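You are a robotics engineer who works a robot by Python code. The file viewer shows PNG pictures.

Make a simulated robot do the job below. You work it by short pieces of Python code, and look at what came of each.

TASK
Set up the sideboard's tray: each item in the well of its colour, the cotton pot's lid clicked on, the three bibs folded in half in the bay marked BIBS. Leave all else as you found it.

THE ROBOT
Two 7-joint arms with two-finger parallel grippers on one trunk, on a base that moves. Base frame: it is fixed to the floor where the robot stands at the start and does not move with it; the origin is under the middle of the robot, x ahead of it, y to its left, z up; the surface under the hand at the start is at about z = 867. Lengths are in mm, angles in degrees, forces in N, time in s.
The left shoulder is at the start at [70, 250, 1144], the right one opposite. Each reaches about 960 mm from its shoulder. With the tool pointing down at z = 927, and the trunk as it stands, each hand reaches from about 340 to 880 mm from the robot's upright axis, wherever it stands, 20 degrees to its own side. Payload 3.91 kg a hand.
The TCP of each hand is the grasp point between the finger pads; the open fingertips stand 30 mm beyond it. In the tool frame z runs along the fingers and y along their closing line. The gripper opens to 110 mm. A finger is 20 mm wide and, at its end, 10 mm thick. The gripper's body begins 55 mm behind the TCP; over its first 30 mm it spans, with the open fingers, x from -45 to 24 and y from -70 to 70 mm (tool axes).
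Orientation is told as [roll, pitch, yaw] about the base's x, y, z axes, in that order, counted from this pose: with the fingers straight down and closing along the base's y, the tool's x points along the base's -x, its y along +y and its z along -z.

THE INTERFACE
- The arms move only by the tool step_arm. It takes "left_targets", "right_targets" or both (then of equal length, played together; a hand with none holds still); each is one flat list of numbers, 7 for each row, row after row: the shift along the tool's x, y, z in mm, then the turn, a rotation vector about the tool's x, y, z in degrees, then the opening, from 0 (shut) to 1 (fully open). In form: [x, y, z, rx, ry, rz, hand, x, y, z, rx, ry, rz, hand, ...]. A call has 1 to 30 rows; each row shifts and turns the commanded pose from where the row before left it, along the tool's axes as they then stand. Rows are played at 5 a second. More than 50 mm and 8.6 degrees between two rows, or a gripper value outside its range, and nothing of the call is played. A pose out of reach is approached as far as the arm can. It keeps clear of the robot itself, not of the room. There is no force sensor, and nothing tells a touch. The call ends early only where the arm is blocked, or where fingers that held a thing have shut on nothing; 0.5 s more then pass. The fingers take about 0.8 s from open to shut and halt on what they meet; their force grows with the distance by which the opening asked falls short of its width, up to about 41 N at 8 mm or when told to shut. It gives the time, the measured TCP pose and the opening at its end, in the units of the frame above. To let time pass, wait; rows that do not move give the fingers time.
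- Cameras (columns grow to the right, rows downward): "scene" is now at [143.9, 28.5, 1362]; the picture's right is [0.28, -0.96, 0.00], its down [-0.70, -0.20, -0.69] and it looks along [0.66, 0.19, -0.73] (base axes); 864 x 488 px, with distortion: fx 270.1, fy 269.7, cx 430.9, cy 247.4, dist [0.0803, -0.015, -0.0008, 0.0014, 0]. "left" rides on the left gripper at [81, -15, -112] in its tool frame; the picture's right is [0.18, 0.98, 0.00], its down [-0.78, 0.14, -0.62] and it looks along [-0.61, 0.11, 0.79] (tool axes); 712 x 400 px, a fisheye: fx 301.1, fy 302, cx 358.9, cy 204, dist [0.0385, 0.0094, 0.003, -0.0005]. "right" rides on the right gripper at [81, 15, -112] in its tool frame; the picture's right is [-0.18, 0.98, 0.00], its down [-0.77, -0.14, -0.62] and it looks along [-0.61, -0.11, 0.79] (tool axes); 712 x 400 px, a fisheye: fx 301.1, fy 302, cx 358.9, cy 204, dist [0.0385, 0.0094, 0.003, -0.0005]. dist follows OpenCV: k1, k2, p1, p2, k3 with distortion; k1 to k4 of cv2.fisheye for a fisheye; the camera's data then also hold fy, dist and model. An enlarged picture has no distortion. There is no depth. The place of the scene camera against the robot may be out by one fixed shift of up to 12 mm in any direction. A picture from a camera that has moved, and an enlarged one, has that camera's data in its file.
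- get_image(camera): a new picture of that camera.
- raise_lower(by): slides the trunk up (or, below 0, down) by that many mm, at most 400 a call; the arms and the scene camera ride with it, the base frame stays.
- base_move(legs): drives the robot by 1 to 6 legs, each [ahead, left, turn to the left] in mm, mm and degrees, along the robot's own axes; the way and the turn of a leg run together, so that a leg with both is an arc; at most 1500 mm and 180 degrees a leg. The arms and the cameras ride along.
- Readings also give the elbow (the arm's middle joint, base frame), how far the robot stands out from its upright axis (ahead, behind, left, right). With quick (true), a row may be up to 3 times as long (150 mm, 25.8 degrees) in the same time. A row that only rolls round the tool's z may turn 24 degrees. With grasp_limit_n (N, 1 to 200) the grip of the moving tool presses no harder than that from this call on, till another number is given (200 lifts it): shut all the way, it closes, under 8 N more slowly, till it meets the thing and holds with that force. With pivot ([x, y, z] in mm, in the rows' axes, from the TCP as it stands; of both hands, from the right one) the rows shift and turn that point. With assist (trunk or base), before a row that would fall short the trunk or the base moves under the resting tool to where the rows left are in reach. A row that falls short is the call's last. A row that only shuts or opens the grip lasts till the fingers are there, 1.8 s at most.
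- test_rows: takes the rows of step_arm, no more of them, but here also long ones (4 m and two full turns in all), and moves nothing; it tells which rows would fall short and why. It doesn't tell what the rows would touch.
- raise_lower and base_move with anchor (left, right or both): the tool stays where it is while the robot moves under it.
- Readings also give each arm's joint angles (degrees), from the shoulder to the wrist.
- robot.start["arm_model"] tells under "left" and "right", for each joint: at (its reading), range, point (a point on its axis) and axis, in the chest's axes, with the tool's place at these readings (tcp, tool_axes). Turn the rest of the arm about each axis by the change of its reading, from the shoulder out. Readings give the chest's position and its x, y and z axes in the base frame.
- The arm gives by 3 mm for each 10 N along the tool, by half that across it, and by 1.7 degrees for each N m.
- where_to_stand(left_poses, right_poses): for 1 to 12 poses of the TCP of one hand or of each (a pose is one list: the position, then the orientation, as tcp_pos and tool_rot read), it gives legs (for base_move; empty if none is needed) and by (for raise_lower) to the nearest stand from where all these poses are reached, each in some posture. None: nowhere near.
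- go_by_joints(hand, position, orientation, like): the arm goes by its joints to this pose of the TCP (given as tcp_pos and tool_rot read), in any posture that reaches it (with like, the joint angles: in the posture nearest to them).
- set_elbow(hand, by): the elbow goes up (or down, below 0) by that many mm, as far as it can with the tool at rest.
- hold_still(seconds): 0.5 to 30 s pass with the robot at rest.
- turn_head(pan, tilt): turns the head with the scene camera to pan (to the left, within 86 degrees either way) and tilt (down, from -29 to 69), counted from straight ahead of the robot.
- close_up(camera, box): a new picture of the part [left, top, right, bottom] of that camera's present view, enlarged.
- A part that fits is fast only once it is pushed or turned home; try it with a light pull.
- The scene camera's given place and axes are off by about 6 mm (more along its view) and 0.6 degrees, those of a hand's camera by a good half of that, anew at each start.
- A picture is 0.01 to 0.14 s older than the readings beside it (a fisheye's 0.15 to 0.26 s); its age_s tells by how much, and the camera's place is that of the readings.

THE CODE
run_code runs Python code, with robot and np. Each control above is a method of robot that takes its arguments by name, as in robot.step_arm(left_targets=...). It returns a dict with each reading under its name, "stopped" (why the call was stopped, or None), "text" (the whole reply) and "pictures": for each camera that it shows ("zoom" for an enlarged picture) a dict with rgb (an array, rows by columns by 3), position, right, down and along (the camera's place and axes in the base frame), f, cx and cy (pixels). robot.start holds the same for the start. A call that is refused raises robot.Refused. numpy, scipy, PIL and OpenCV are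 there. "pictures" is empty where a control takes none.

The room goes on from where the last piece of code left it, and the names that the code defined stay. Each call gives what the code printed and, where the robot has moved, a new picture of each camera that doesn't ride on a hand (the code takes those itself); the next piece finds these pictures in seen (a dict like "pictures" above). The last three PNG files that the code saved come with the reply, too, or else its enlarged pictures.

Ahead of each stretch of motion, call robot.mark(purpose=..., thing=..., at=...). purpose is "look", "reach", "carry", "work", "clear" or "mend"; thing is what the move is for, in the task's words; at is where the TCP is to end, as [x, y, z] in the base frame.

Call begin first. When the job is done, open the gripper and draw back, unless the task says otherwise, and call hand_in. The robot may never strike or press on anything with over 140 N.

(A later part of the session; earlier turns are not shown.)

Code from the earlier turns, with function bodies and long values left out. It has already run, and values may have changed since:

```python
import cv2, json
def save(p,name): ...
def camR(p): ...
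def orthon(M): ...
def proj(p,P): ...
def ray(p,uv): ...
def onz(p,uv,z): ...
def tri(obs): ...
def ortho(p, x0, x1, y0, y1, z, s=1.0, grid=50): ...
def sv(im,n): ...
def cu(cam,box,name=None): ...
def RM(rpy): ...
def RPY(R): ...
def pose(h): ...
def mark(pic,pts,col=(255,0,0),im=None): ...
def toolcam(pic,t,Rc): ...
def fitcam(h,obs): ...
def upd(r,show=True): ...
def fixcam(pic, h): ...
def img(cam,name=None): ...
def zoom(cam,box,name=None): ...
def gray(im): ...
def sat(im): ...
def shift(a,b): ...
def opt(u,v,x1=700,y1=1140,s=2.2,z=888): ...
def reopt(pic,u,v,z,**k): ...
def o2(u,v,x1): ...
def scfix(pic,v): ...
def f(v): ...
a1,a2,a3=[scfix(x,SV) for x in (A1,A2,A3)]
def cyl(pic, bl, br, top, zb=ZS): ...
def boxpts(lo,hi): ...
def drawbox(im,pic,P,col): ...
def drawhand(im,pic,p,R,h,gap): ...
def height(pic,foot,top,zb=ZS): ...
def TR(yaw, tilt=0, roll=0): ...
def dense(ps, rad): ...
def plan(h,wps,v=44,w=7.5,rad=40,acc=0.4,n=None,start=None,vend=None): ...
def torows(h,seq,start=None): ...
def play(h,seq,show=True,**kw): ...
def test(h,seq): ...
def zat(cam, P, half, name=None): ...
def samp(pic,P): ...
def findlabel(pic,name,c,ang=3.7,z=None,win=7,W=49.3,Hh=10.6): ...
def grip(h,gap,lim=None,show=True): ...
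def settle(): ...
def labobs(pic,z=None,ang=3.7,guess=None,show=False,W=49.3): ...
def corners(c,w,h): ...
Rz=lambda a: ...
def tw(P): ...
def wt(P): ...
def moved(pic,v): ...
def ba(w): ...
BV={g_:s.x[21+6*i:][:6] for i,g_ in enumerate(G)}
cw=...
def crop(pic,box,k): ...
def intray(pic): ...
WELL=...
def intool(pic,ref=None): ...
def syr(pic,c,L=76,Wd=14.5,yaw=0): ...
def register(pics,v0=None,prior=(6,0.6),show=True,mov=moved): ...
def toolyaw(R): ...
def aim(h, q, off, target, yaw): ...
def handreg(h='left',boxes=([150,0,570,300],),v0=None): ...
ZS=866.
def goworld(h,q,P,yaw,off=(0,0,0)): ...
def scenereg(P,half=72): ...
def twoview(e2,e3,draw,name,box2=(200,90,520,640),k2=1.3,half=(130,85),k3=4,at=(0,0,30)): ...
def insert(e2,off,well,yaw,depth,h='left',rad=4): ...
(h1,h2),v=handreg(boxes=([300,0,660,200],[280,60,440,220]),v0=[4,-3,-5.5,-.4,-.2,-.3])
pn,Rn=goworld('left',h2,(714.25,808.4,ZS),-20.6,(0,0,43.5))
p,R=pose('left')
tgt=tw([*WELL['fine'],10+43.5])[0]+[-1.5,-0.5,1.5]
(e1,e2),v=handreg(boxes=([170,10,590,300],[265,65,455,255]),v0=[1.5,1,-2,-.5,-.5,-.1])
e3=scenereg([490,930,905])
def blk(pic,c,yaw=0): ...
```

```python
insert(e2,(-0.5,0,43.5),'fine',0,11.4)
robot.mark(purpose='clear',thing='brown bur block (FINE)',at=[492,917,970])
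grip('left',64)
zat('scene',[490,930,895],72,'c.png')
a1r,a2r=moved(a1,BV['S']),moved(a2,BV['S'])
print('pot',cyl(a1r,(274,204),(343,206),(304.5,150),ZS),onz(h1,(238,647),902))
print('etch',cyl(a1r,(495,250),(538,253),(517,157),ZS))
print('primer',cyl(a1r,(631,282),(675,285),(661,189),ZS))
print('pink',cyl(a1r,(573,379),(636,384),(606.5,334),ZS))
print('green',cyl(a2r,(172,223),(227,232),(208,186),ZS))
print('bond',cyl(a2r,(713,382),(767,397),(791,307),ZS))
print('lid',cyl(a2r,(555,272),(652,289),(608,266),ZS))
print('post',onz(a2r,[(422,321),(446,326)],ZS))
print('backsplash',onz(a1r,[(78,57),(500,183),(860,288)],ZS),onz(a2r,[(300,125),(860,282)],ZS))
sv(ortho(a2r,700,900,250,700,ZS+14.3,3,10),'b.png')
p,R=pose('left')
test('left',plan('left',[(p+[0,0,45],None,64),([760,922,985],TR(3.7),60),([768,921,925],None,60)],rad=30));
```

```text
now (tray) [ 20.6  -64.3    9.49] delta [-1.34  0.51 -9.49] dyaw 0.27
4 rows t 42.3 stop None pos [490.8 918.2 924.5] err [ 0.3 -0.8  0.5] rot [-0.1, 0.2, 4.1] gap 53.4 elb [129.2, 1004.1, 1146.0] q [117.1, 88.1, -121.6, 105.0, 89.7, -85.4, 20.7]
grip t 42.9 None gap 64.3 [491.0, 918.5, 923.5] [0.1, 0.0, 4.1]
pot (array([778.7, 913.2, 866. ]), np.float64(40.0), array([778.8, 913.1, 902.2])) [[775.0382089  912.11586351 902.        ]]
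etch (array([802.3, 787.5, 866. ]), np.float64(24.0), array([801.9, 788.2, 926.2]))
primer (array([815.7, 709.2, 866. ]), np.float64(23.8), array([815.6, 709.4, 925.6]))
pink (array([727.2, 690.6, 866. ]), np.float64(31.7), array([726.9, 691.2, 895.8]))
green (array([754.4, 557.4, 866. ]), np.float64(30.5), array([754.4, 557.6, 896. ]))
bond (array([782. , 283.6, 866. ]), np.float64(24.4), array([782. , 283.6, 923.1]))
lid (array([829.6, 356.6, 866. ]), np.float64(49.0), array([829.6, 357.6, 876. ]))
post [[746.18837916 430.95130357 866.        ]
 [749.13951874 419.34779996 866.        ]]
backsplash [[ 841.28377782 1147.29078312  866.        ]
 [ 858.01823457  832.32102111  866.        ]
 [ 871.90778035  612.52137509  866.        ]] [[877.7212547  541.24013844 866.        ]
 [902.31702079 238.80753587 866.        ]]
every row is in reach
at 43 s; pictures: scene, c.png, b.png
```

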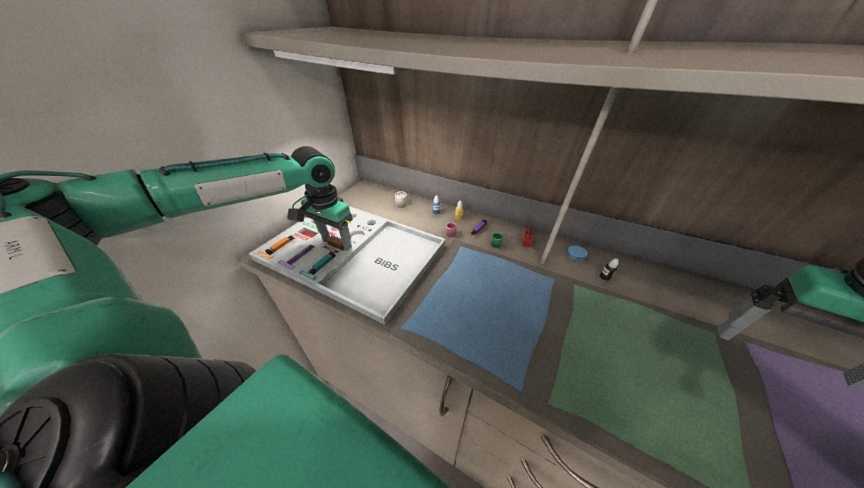

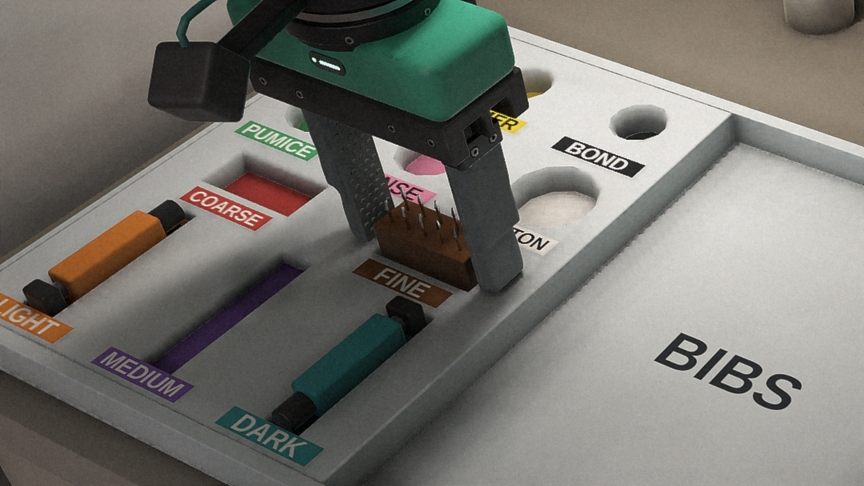

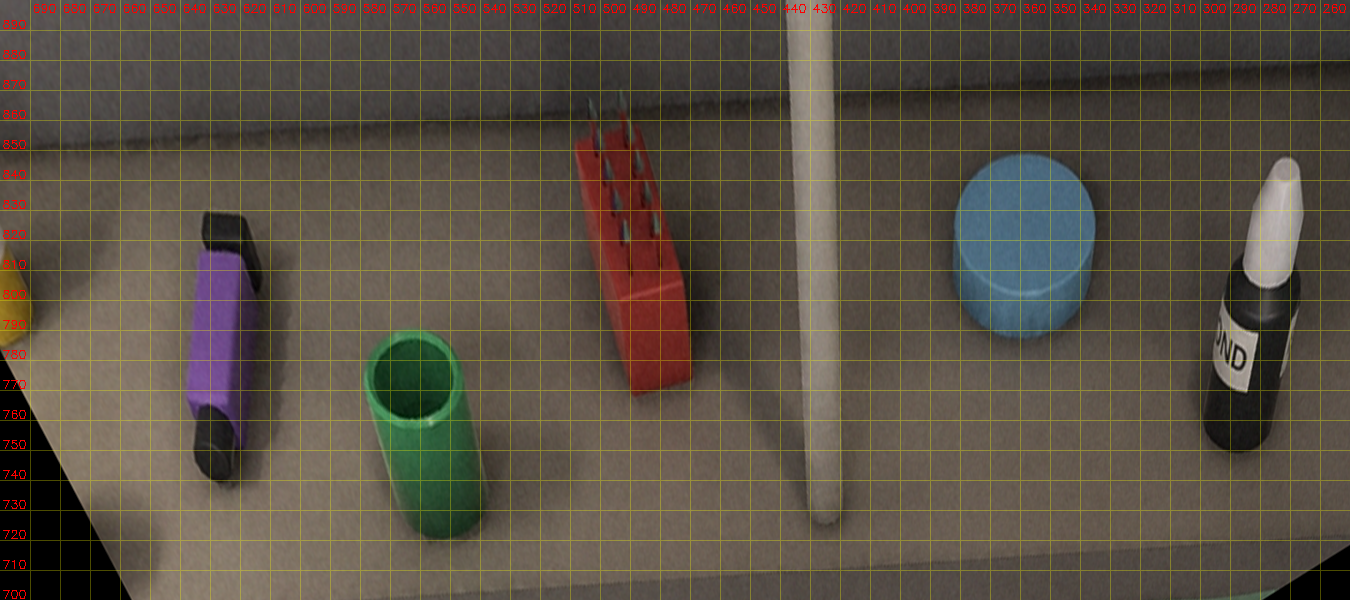

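```python
robot.mark(purpose='reach',thing='cotton pot',at=[771,916,923])
p,R=pose('left')
play('left',plan('left',[(p+[0,0,48],None,64),([762,917,978],TR(3.7),60),([771,916,960],None,60)],rad=30));settle()
(h1,h2),v=handreg(boxes=([100,0,620,260],[280,60,440,220]),v0=[4.5,-2,-7,-.5,-.1,-.3])
print(h2['tcp'],h1['f'])
sv(h1['rgb'],'a.png');sv(ortho(h2,735,815,870,950,ZS+36,8,10),'b.png')
```

```text
9 rows t 45.2 stop None pos [770.3 915.4 961.4] err [-0.7 -0.6  1.4] rot [0.0, -0.1, 3.6] gap 61.2 elb [400.1, 861.8, 1188.9] q [100.5, 42.6, -116.5, 40.3, 109.8, -83.3, -1.6]
reg [[], []] rms None [ 0. -0.  0.  0.  0.  0.]
[769.85835185 915.14590606 960.14847526] 266.2
at 46 s; pictures: scene, a.png, b.png
```

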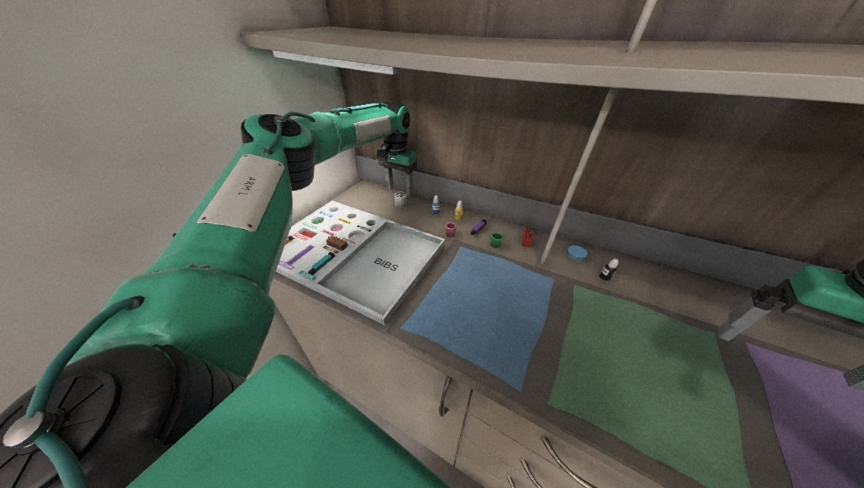

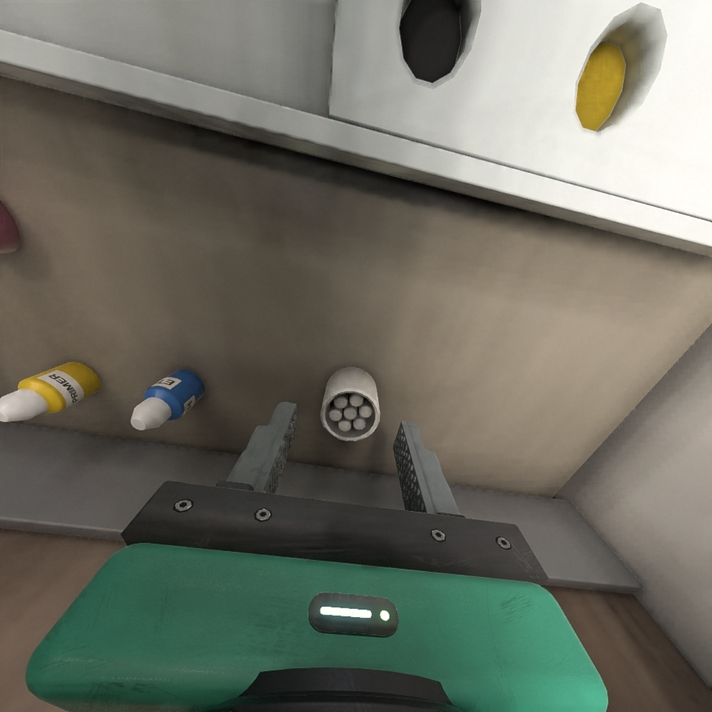

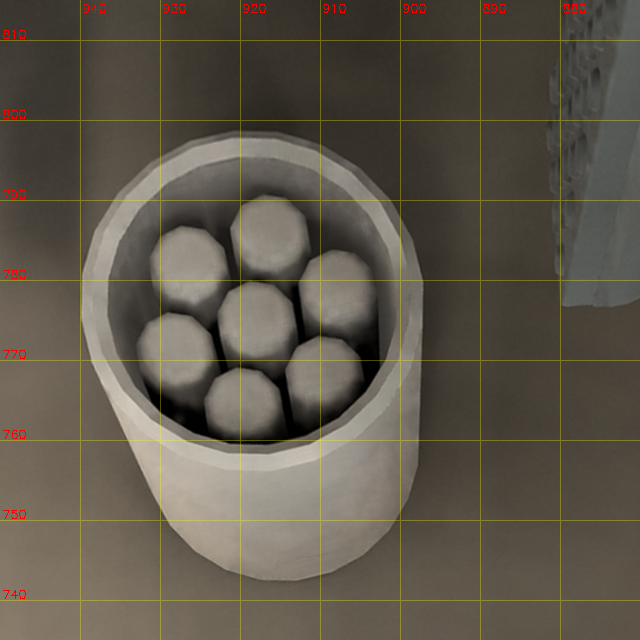

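```python
VFAR=np.array([4.5,-2.5,-7.5,-.5,-.1,-.3])
def reortho(pic,q,uvs,x1,y1,s,z0,z1): return onz(q,proj(pic,[[x1-v_/s,y1-u_/s,z0] for u_,v_ in uvs]),z1)
q=moved(h2,VFAR);P=reortho(h2,q,[(252,301),(81,301),(423,301)],815,950,8,ZS+36,ZS+36);print(P.round(1),np.linalg.norm(P[1]-P[2]))
pn,Rn=goworld('left',q,(*P[0,:2],ZS),3.5,(0,0,49))
play('left',plan('left',[(pn+[0,0,22],Rn,56),(pn,None)],v=25,rad=10))
grip('left',0,15)
robot.mark(purpose='carry',thing='cotton pot',at=[551,904,925])
p,R=pose('left');tgt=tw([*WELL['cotton'],10+49])[0]+[-2,0,3]
play('left',plan('left',[(p+[0,0,55],None),(tgt+[0,0,20],TR(3.9)),(tgt,None)],rad=35,v=40));settle()
(e1,e2),v=handreg(boxes=([170,10,590,300],[265,65,455,255]),v0=[2,0,-3,-.5,-.5,-.1])
e3=scenereg([550,930,910])
def rnd(pic,c,rings):
    im=pic['rgb'].copy();t=np.linspace(0,2*np.pi,60)
    for r_,h_ in rings:
        uv=proj(pic,np.array(c)+np.stack([r_*np.cos(t),r_*np.sin(t),-h_+0*t],1));cv2.polylines(im,[(uv*8).round().astype(np.int32)],True,(0,255,255),1,shift=3)
    return im
twoview(e2,e3,lambda q:rnd(q,(0,0,49),[(20.5,0),(20.5,36)]),'a.png',box2=(100,150,620,640),k2=1.5);sv(e1['rgb'],'b.png')
```

```text
[[778.3 913.2 902. ]
 [778.3 933.6 902. ]
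 [778.3 892.8 902. ]] 40.83500935324643
delta [  3.5   2.4 -37.7] dyaw 0.2
3 rows t 46.6 stop None pos [774.4 917.4 922.2] err [ 0.6 -0.2 -1. ] rot [0.0, 0.0, 3.6] gap 57.5 elb [407.0, 857.1, 1167.0] q [96.1, 41.6, -115.0, 37.7, 109.5, -80.8, -2.9]
grip t 48.5 None gap 39.1 [774.3, 917.0, 923.6] [0.0, 0.0, 3.6]
9 rows t 50.8 stop None pos [550.6 903.1 950.7] err [ 0.2 -0.1 -1.3] rot [-0.4, -0.1, 4.1] gap 39.1 elb [188.0, 992.9, 1175.0] q [116.7, 78.5, -120.8, 97.3, 94.8, -84.4, 21.2]
reg [['etch', 'pumice', 'fine'], []] rms 0.06 [ 2.18 -0.54 -2.64 -0.57 -0.58 -0.18]
reg [['etch', 'pumice', 'coarse', 'fine']] rms 0.05 [-5.57  0.73  3.62 -0.67 -0.42 -0.44]
at 51 s; pictures: scene, a.png, b.png
```

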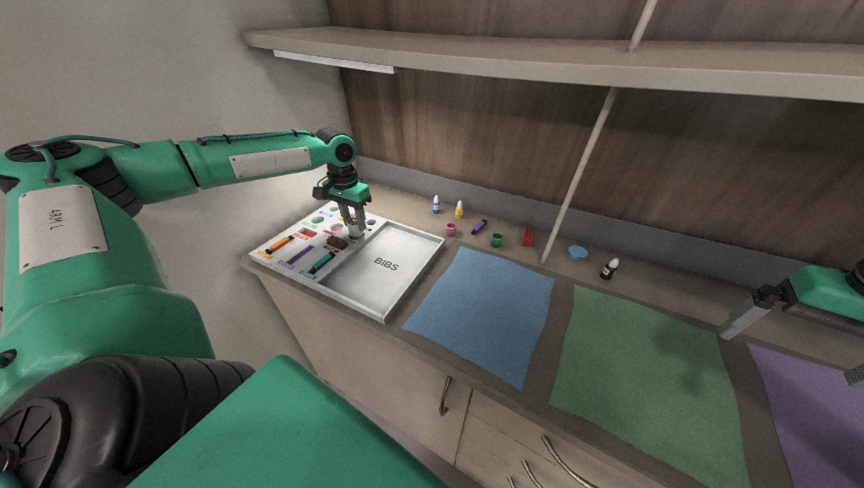

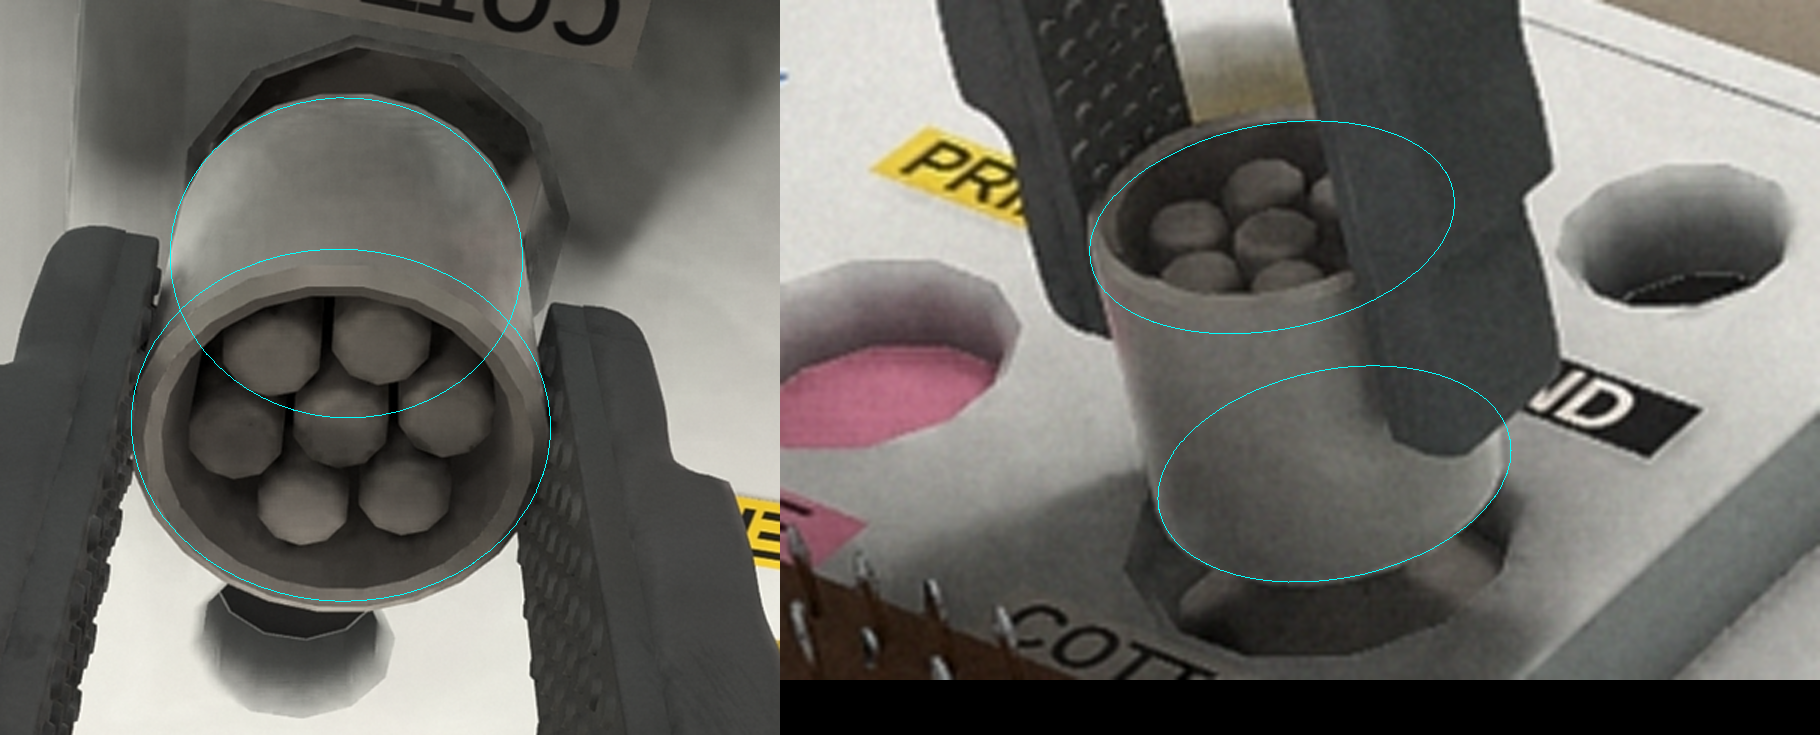

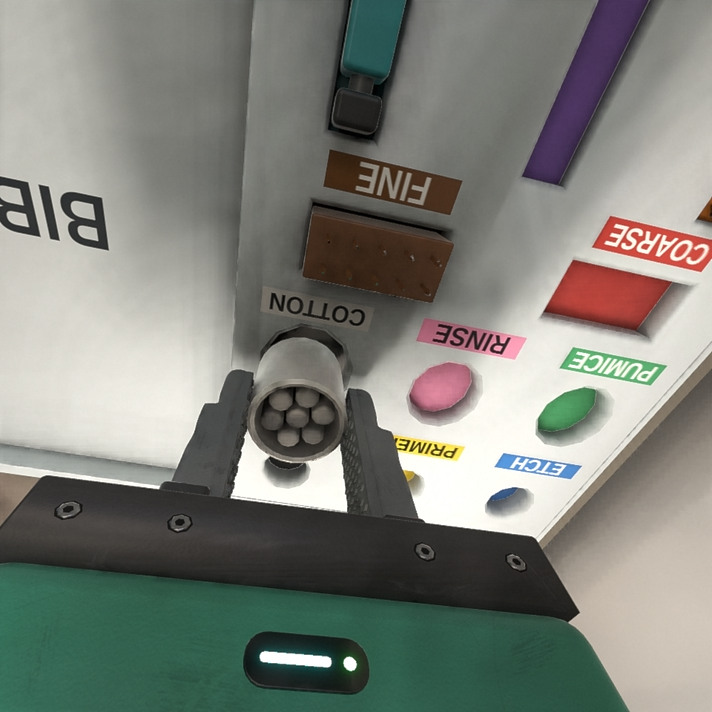

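```python
insert(e2,(0,0,49),'cotton',0,15.7)
robot.mark(purpose='clear',thing='cotton pot',at=[551,904,975])
grip('left',52)
zat('scene',[550,930,895],72,'c.png')
robot.mark(purpose='reach',thing='pink cup (RINSE)',at=[720,695,920])
p,R=pose('left')
play('left',plan('left',[(p+[0,0,52],None,52),([700,715,978],TR(3.7),50),([719,695,955],None,50)],rad=30));settle()
def handv(v,box=[280,60,440,220],h='left'): return moved(zoom(h,box),np.array(v,float))
VM=np.array([4,-3.5,-6,-.6,-.1,-.3])
h2=handv(VM);h1=handv(VM,[100,0,620,260]);print(h2['tcp'])
sv(h1['rgb'],'a.png');sv(ortho(h2,690,760,655,725,ZS+30,8,10),'b.png')
```

```text
now (tray) [ 78.01 -84.77   9.2 ] delta [-0.88  2.72 -9.2 ] dyaw -0.16
4 rows t 52.3 stop None pos [549.4 906.  928.4] err [ 0.1 -0.   2.4] rot [-0.3, -0.2, 4.0] gap 39.1 elb [189.1, 992.9, 1171.0] q [114.1, 78.6, -121.3, 97.0, 93.8, -81.5, 20.9]
grip t 53.1 None gap 52.0 [548.9, 905.8, 926.2] [-0.3, -0.2, 4.0]
9 rows t 55.8 stop None pos [720.  695.  954.6] err [ 1.   0.  -0.4] rot [0.3, -0.1, 3.6] gap 52.0 elb [393.3, 863.1, 1220.0] q [106.5, 42.7, -116.8, 78.0, 104.8, -77.7, 34.5]
[723.4902486  689.98453108 947.58101698]
at 56 s; pictures: scene, c.png, a.png, b.png
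```

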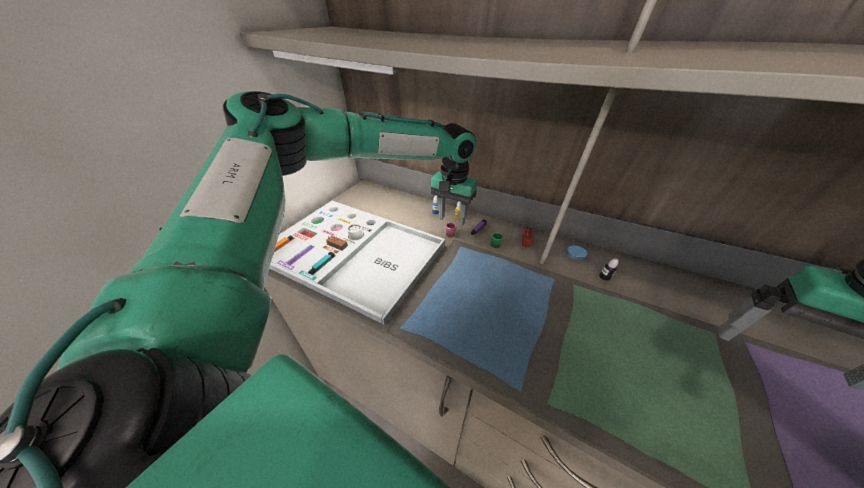

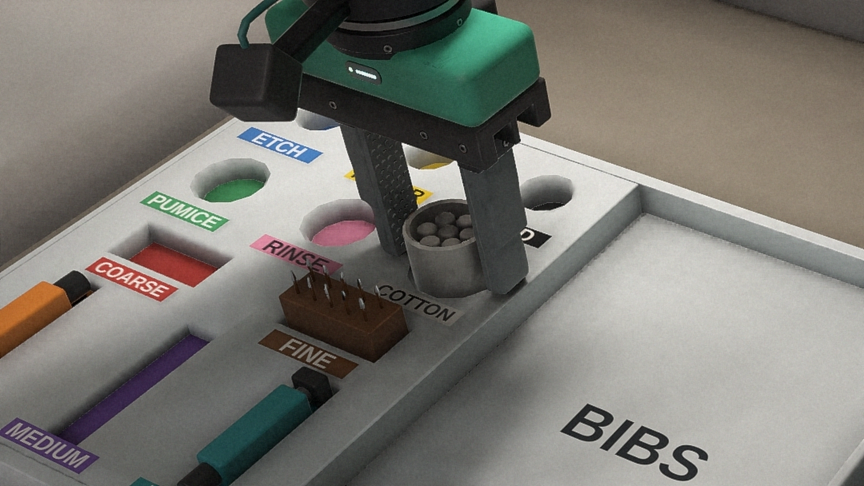

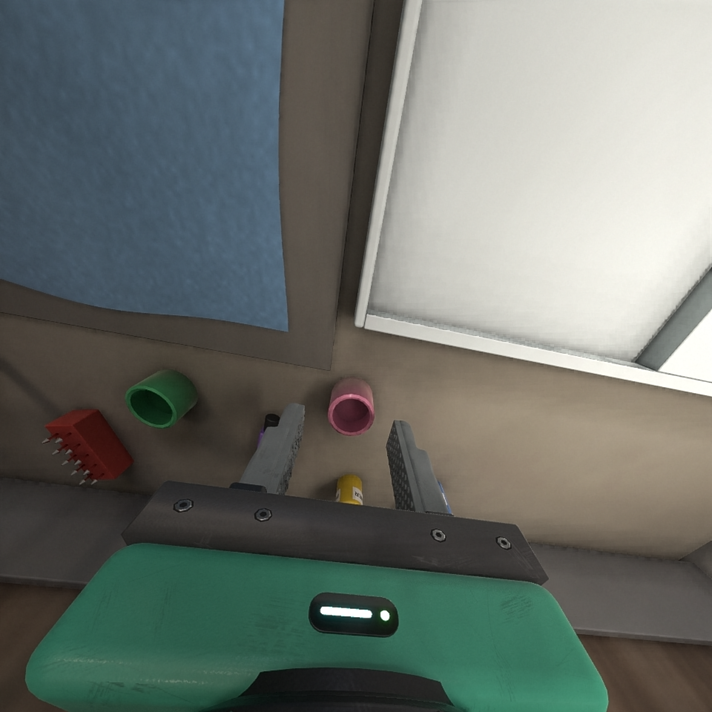

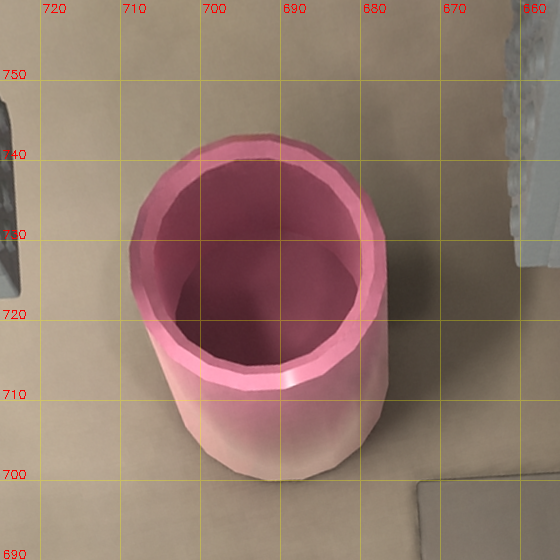

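```python
def pick(q,P,yaw,offz,gap,lim=15,h='left',pre=20):
    pn,Rn=goworld(h,q,(*P[:2],ZS),yaw,(0,0,offz))
    play(h,plan(h,[(pn+[0,0,pre],Rn,gap),(pn,None)],v=25,rad=10))
    grip(h,0,lim)
def carry(well,offz,lift=55,yaw=3.9,v0=(2,0,-3,-.5,-.5,-.1),over=10,via=None,vv=44,arc=22):
    p,R=pose('left');v0=np.array(v0,float);tgt=tw([*WELL[well],over+offz])[0]-v0[:3]+[0,1,0.5]
    wps=[(p+[0,0,lift],None)]+(via or [])+[(tgt+[0,0,arc],TR(yaw)),(tgt,None)]
    play('left',plan('left',wps,rad=35,v=vv));settle()
    (e1,e2),v=handreg(boxes=([170,10,590,300],[265,65,455,255]),v0=v0)
    e3=scenereg(tgt*[1,1,0]+[0,10,910])
    return e1,e2,e3
pick(h2,(726.7,692.7),3.6,46.5,46)
robot.mark(purpose='carry',thing='pink cup (RINSE)',at=[546,977,925])
e1,e2,e3=carry('rinse',46.5,lift=66,arc=30)
twoview(e2,e3,lambda q:rnd(q,(0,0,46.5),[(16,0),(16,31)]),'a.png',box2=(100,150,620,640),k2=1.5);sv(e1['rgb'],'b.png')
```

```text
delta [  3.1   2.9 -35.1] dyaw 0.3
3 rows t 57.5 stop None pos [722.6 697.7 918.9] err [-0.4 -0.3 -0.5] rot [0.3, 0.1, 4.1] gap 46.2 elb [399.0, 859.9, 1207.1] q [103.8, 42.1, -118.2, 76.8, 104.4, -74.5, 34.4]
grip t 59.4 None gap 30.9 [722.3, 697.9, 918.7] [0.2, -0.1, 4.0]
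11 rows t 62.1 stop None pos [546.2 978.8 950.1] err [0.5 1.2 0.1] rot [-0.2, 0.3, 3.9] gap 30.9 elb [174.0, 997.1, 1170.8] q [117.3, 80.7, -121.9, 88.0, 94.6, -85.4, 9.8]
reg [['pumice', 'rinse', 'coarse', 'fine'], []] rms 0.09 [ 3.03  0.56 -2.59 -0.48 -0.36 -0.18]
reg [['pumice', 'coarse', 'fine']] rms 0.07 [-3.5   0.73  2.31 -0.57 -0.32 -0.38]
at 63 s; pictures: scene, a.png, b.png
```

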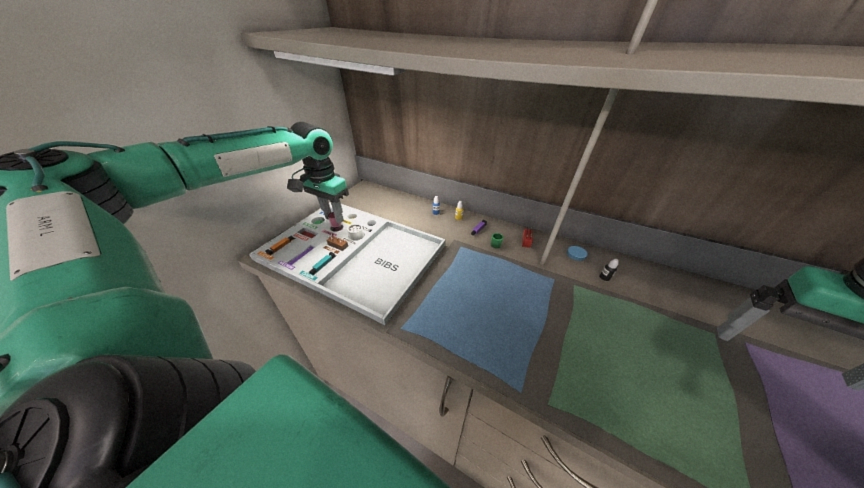

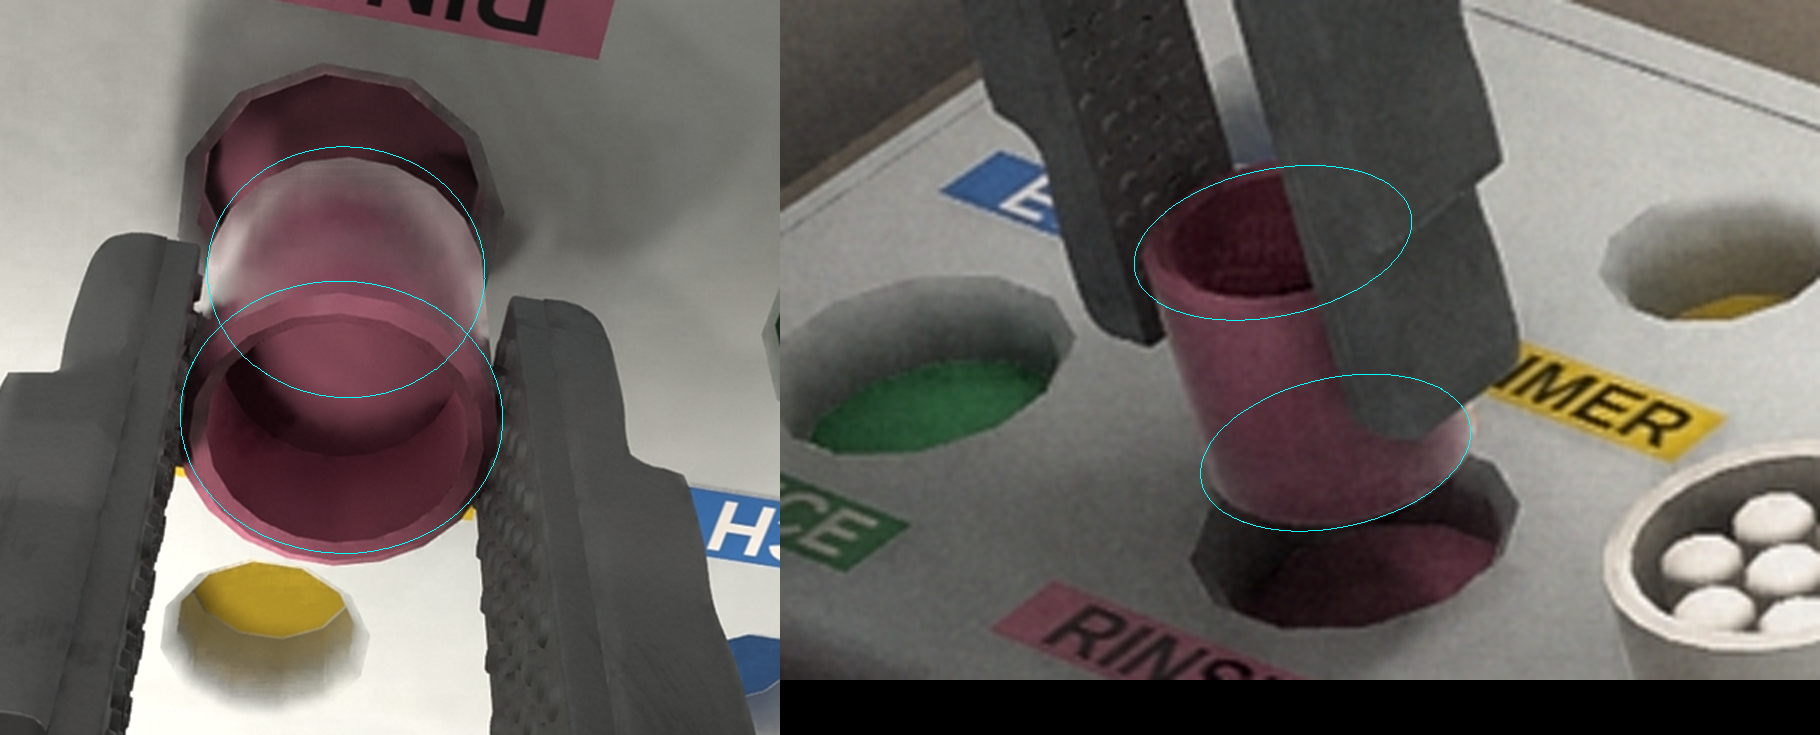

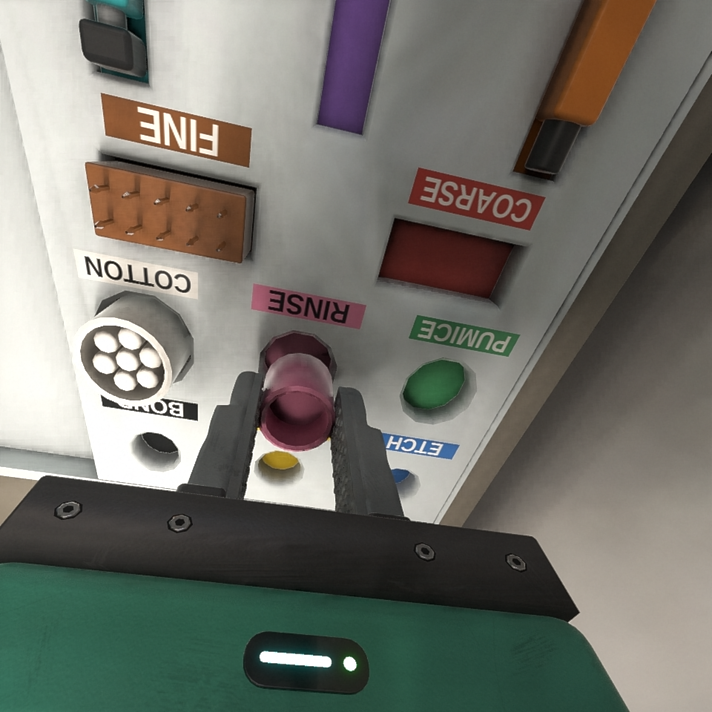

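```python
insert(e2,(-0.9,0,45.8),'rinse',0,13.9)
robot.mark(purpose='clear',thing='pink cup (RINSE)',at=[546,977,975])
grip('left',43)
zat('scene',[550,950,895],72,'c.png')
print(onz(h1,(152,406),897))
robot.mark(purpose='reach',thing='green cup (PUMICE)',at=[749,562,920])
p,R=pose('left')
play('left',plan('left',[(p+[0,0,55],None,44),([728,585,978],TR(3.7),50),([749,563,955],None,50)],rad=30));settle()
h2=handv(VM);h1=handv(VM,[100,0,620,260]);print(h2['tcp'])
sv(h1['rgb'],'a.png');sv(ortho(h2,715,785,525,595,ZS+31,8,10),'b.png')
```

```text
now (tray) [79.58 -7.03 11.04] delta [ -2.19  -1.51 -11.04] dyaw -0.03
4 rows t 63.7 stop None pos [544.2 977.9 927.2] err [0.9 0.2 2.4] rot [-0.1, 0.0, 3.9] gap 30.9 elb [173.9, 997.2, 1166.9] q [114.8, 81.0, -122.2, 88.6, 94.0, -82.3, 10.1]
grip t 65.0 None gap 42.8 [543.8, 976.3, 925.4] [-0.1, 0.1, 3.9]
[[750.99424108 561.29722144 897.        ]]
14 rows t 68.9 stop None pos [748.5 563.  953.8] err [-0.5  0.  -1.2] rot [0.0, 0.1, 3.6] gap 49.0 elb [450.0, 777.1, 1221.0] q [103.9, 28.1, -114.3, 71.6, 107.4, -77.6, 42.6]
[752.33870619 557.88325217 947.04049749]
at 69 s; pictures: scene, c.png, a.png, b.png
```

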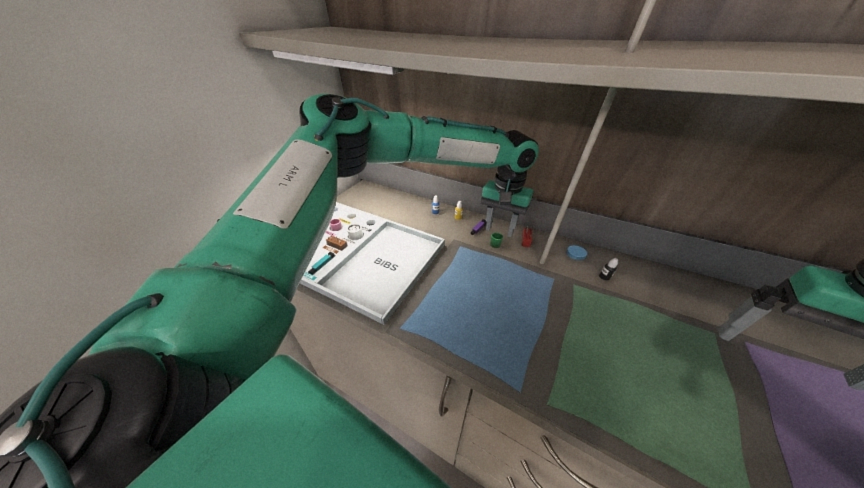

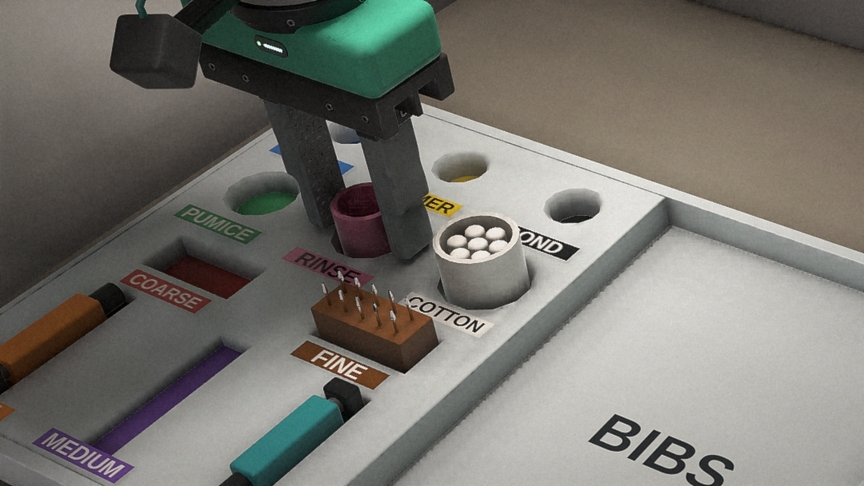

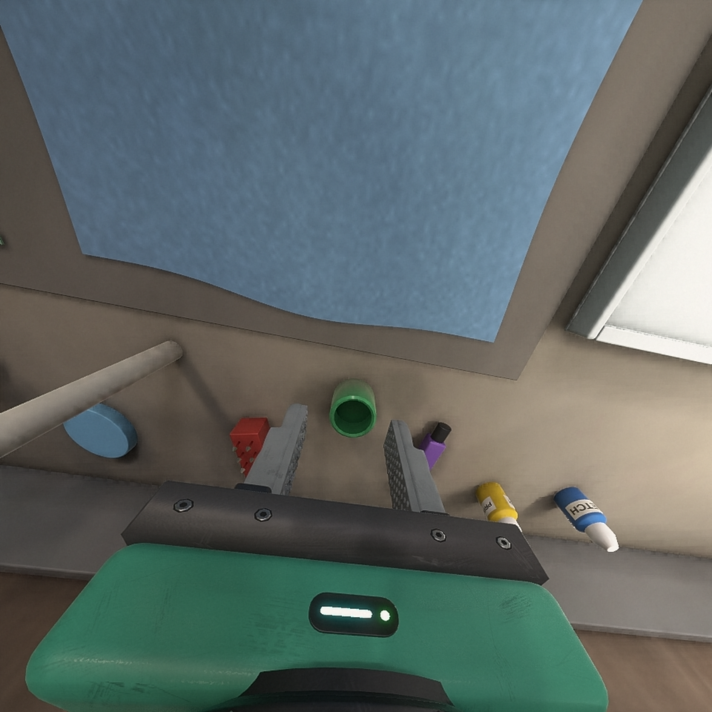

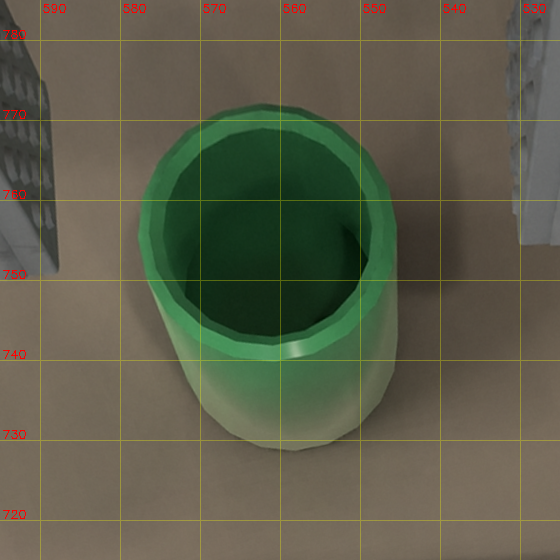

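```python
HG=h1;HGz=handv(VM,[60,90,300,260]);HGy=handv(VM,[400,120,620,270])
sv(ortho(HGz,690,900,300,560,ZS+2,4,10),'c.png')
pick(h2,(755.3,561.5),3.6,48,46)
robot.mark(purpose='carry',thing='green cup (PUMICE)',at=[541,1050,925])
e1,e2,e3=carry('pumice',46.5,lift=70,arc=38,v0=(3,1,-3,-.4,-.4,-.2))
twoview(e2,e3,lambda q:rnd(q,(0,0,46.5),[(15.8,0),(15.8,32)]),'a.png',box2=(100,150,620,640),k2=1.5);sv(e1['rgb'],'b.png')
```

```text
delta [  3.    4.1 -33. ] dyaw 0.3
3 rows t 70.7 stop None pos [751.7 567.7 921.6] err [0.1 0.5 0.8] rot [0.1, 0.3, 4.0] gap 45.9 elb [453.9, 775.1, 1206.0] q [101.5, 27.7, -115.6, 70.5, 106.9, -74.9, 42.3]
grip t 72.3 None gap 30.3 [751.7, 567.2, 921.7] [0.1, 0.0, 4.0]
16 rows t 76.6 stop None pos [ 540.6 1049.8  949.2] err [ 0.7 -0.3 -0.8] rot [-0.1, 0.0, 3.8] gap 29.9 elb [171.0, 997.9, 1164.9] q [114.2, 81.5, -118.6, 77.7, 94.4, -86.1, -1.0]
reg [['primer', 'pumice', 'rinse', 'coarse'], ['pumice']] rms 0.16 [ 2.73  0.55 -2.81 -0.2  -0.68 -0.14]
reg [['pumice', 'coarse', 'fine']] rms 0.07 [-3.4   0.75  2.62 -0.59 -0.29 -0.39]
at 77 s; pictures: scene, c.png, a.png, b.png
```

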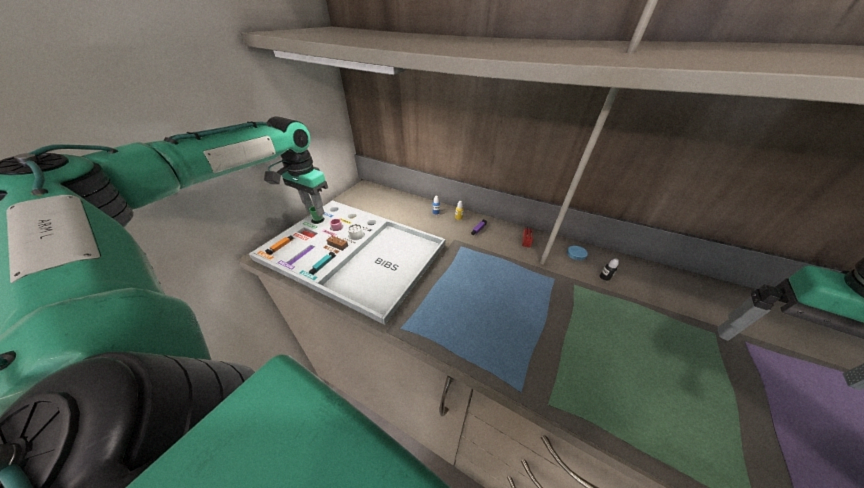

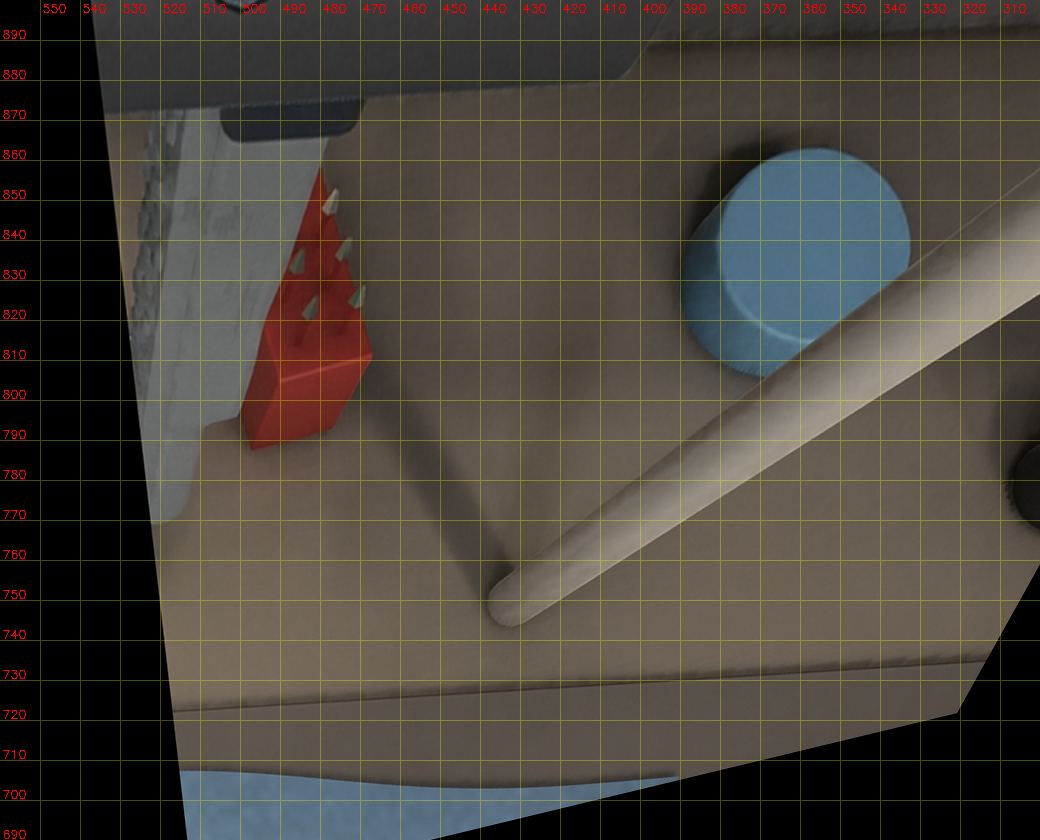

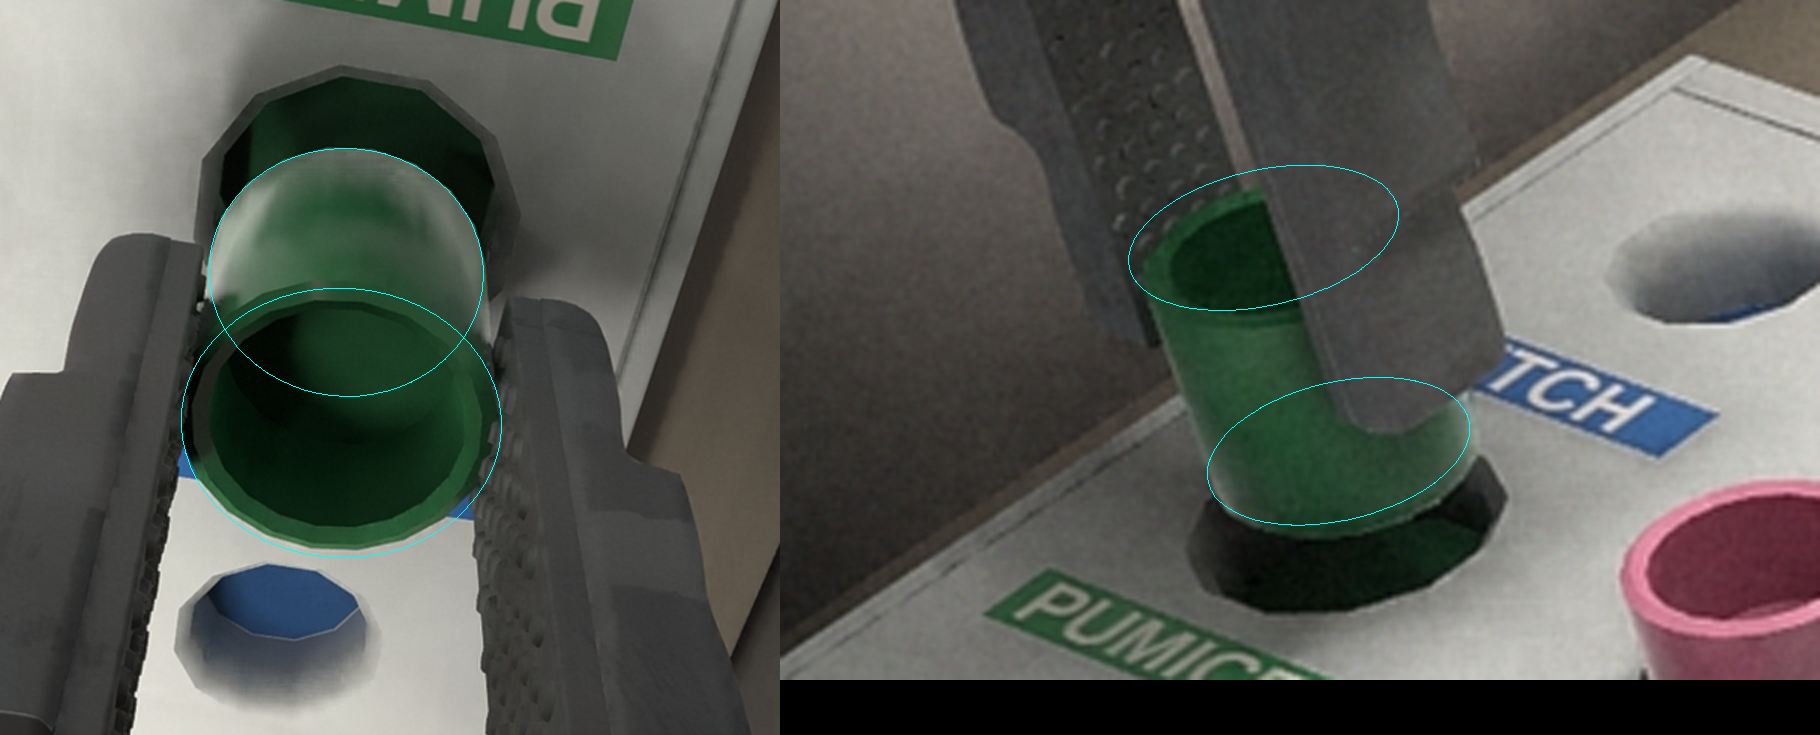

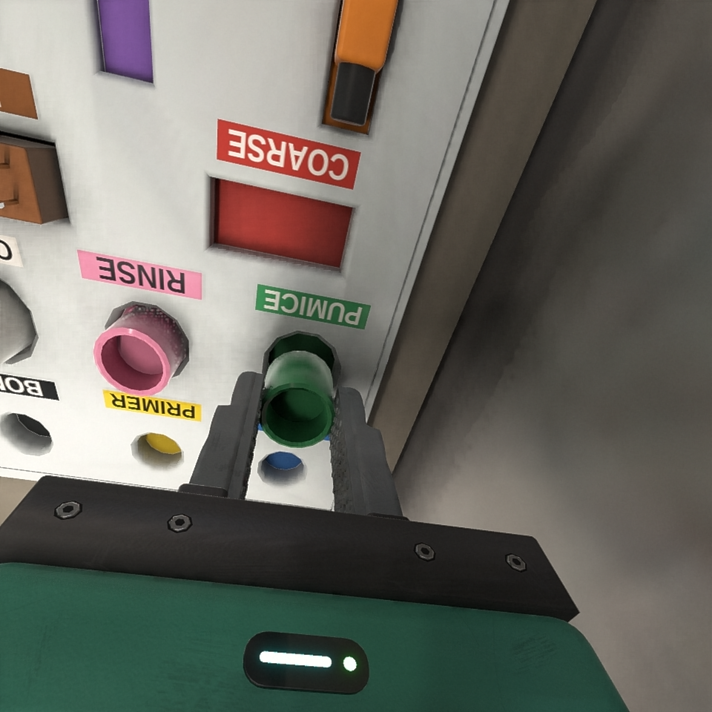

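```python
insert(e2,(-1.0,0,48.3),'pumice',0,14.2)
robot.mark(purpose='clear',thing='green cup (PUMICE)',at=[541,1050,975])
grip('left',43)
zat('scene',[550,980,895],72,'c.png')
robot.mark(purpose='reach',thing='purple syringe (MEDIUM)',at=[787,632,909])
p,R=pose('left')
play('left',plan('left',[(p+[0,0,58],None,44),([745,660,985],TR(-4.5),34),([786,633,950],None,34)],rad=30));settle()
h2=handv(VM,[280,60,440,220]);h1=handv(VM,[100,0,620,260]);print(h2['tcp'])
sv(h1['rgb'],'a.png');sv(ortho(h2,745,840,595,665,ZS+14.3,8,10),'b.png')
```

```text
now (tray) [79.95 64.68  7.99] delta [-2.68  0.35 -7.99] dyaw 0.0
4 rows t 78.1 stop None pos [ 538.1 1050.3  929.7] err [0.2 0.2 2.8] rot [-0.1, -0.1, 3.9] gap 29.9 elb [169.9, 998.1, 1166.1] q [116.0, 81.4, -123.8, 77.9, 95.4, -82.7, -1.2]
grip t 78.7 None gap 42.8 [537.5, 1050.4, 926.6] [-0.1, 0.0, 3.8]
15 rows t 82.9 stop None pos [785.8 633.  950.2] err [-0.2  0.   0.2] rot [0.0, 0.1, -4.3] gap 34.0 elb [449.0, 784.8, 1207.9] q [101.9, 29.3, -114.7, 60.9, 108.4, -78.9, 23.2]
[789.72696387 627.81872713 943.86242892]
at 83 s; pictures: scene, c.png, a.png, b.png
```

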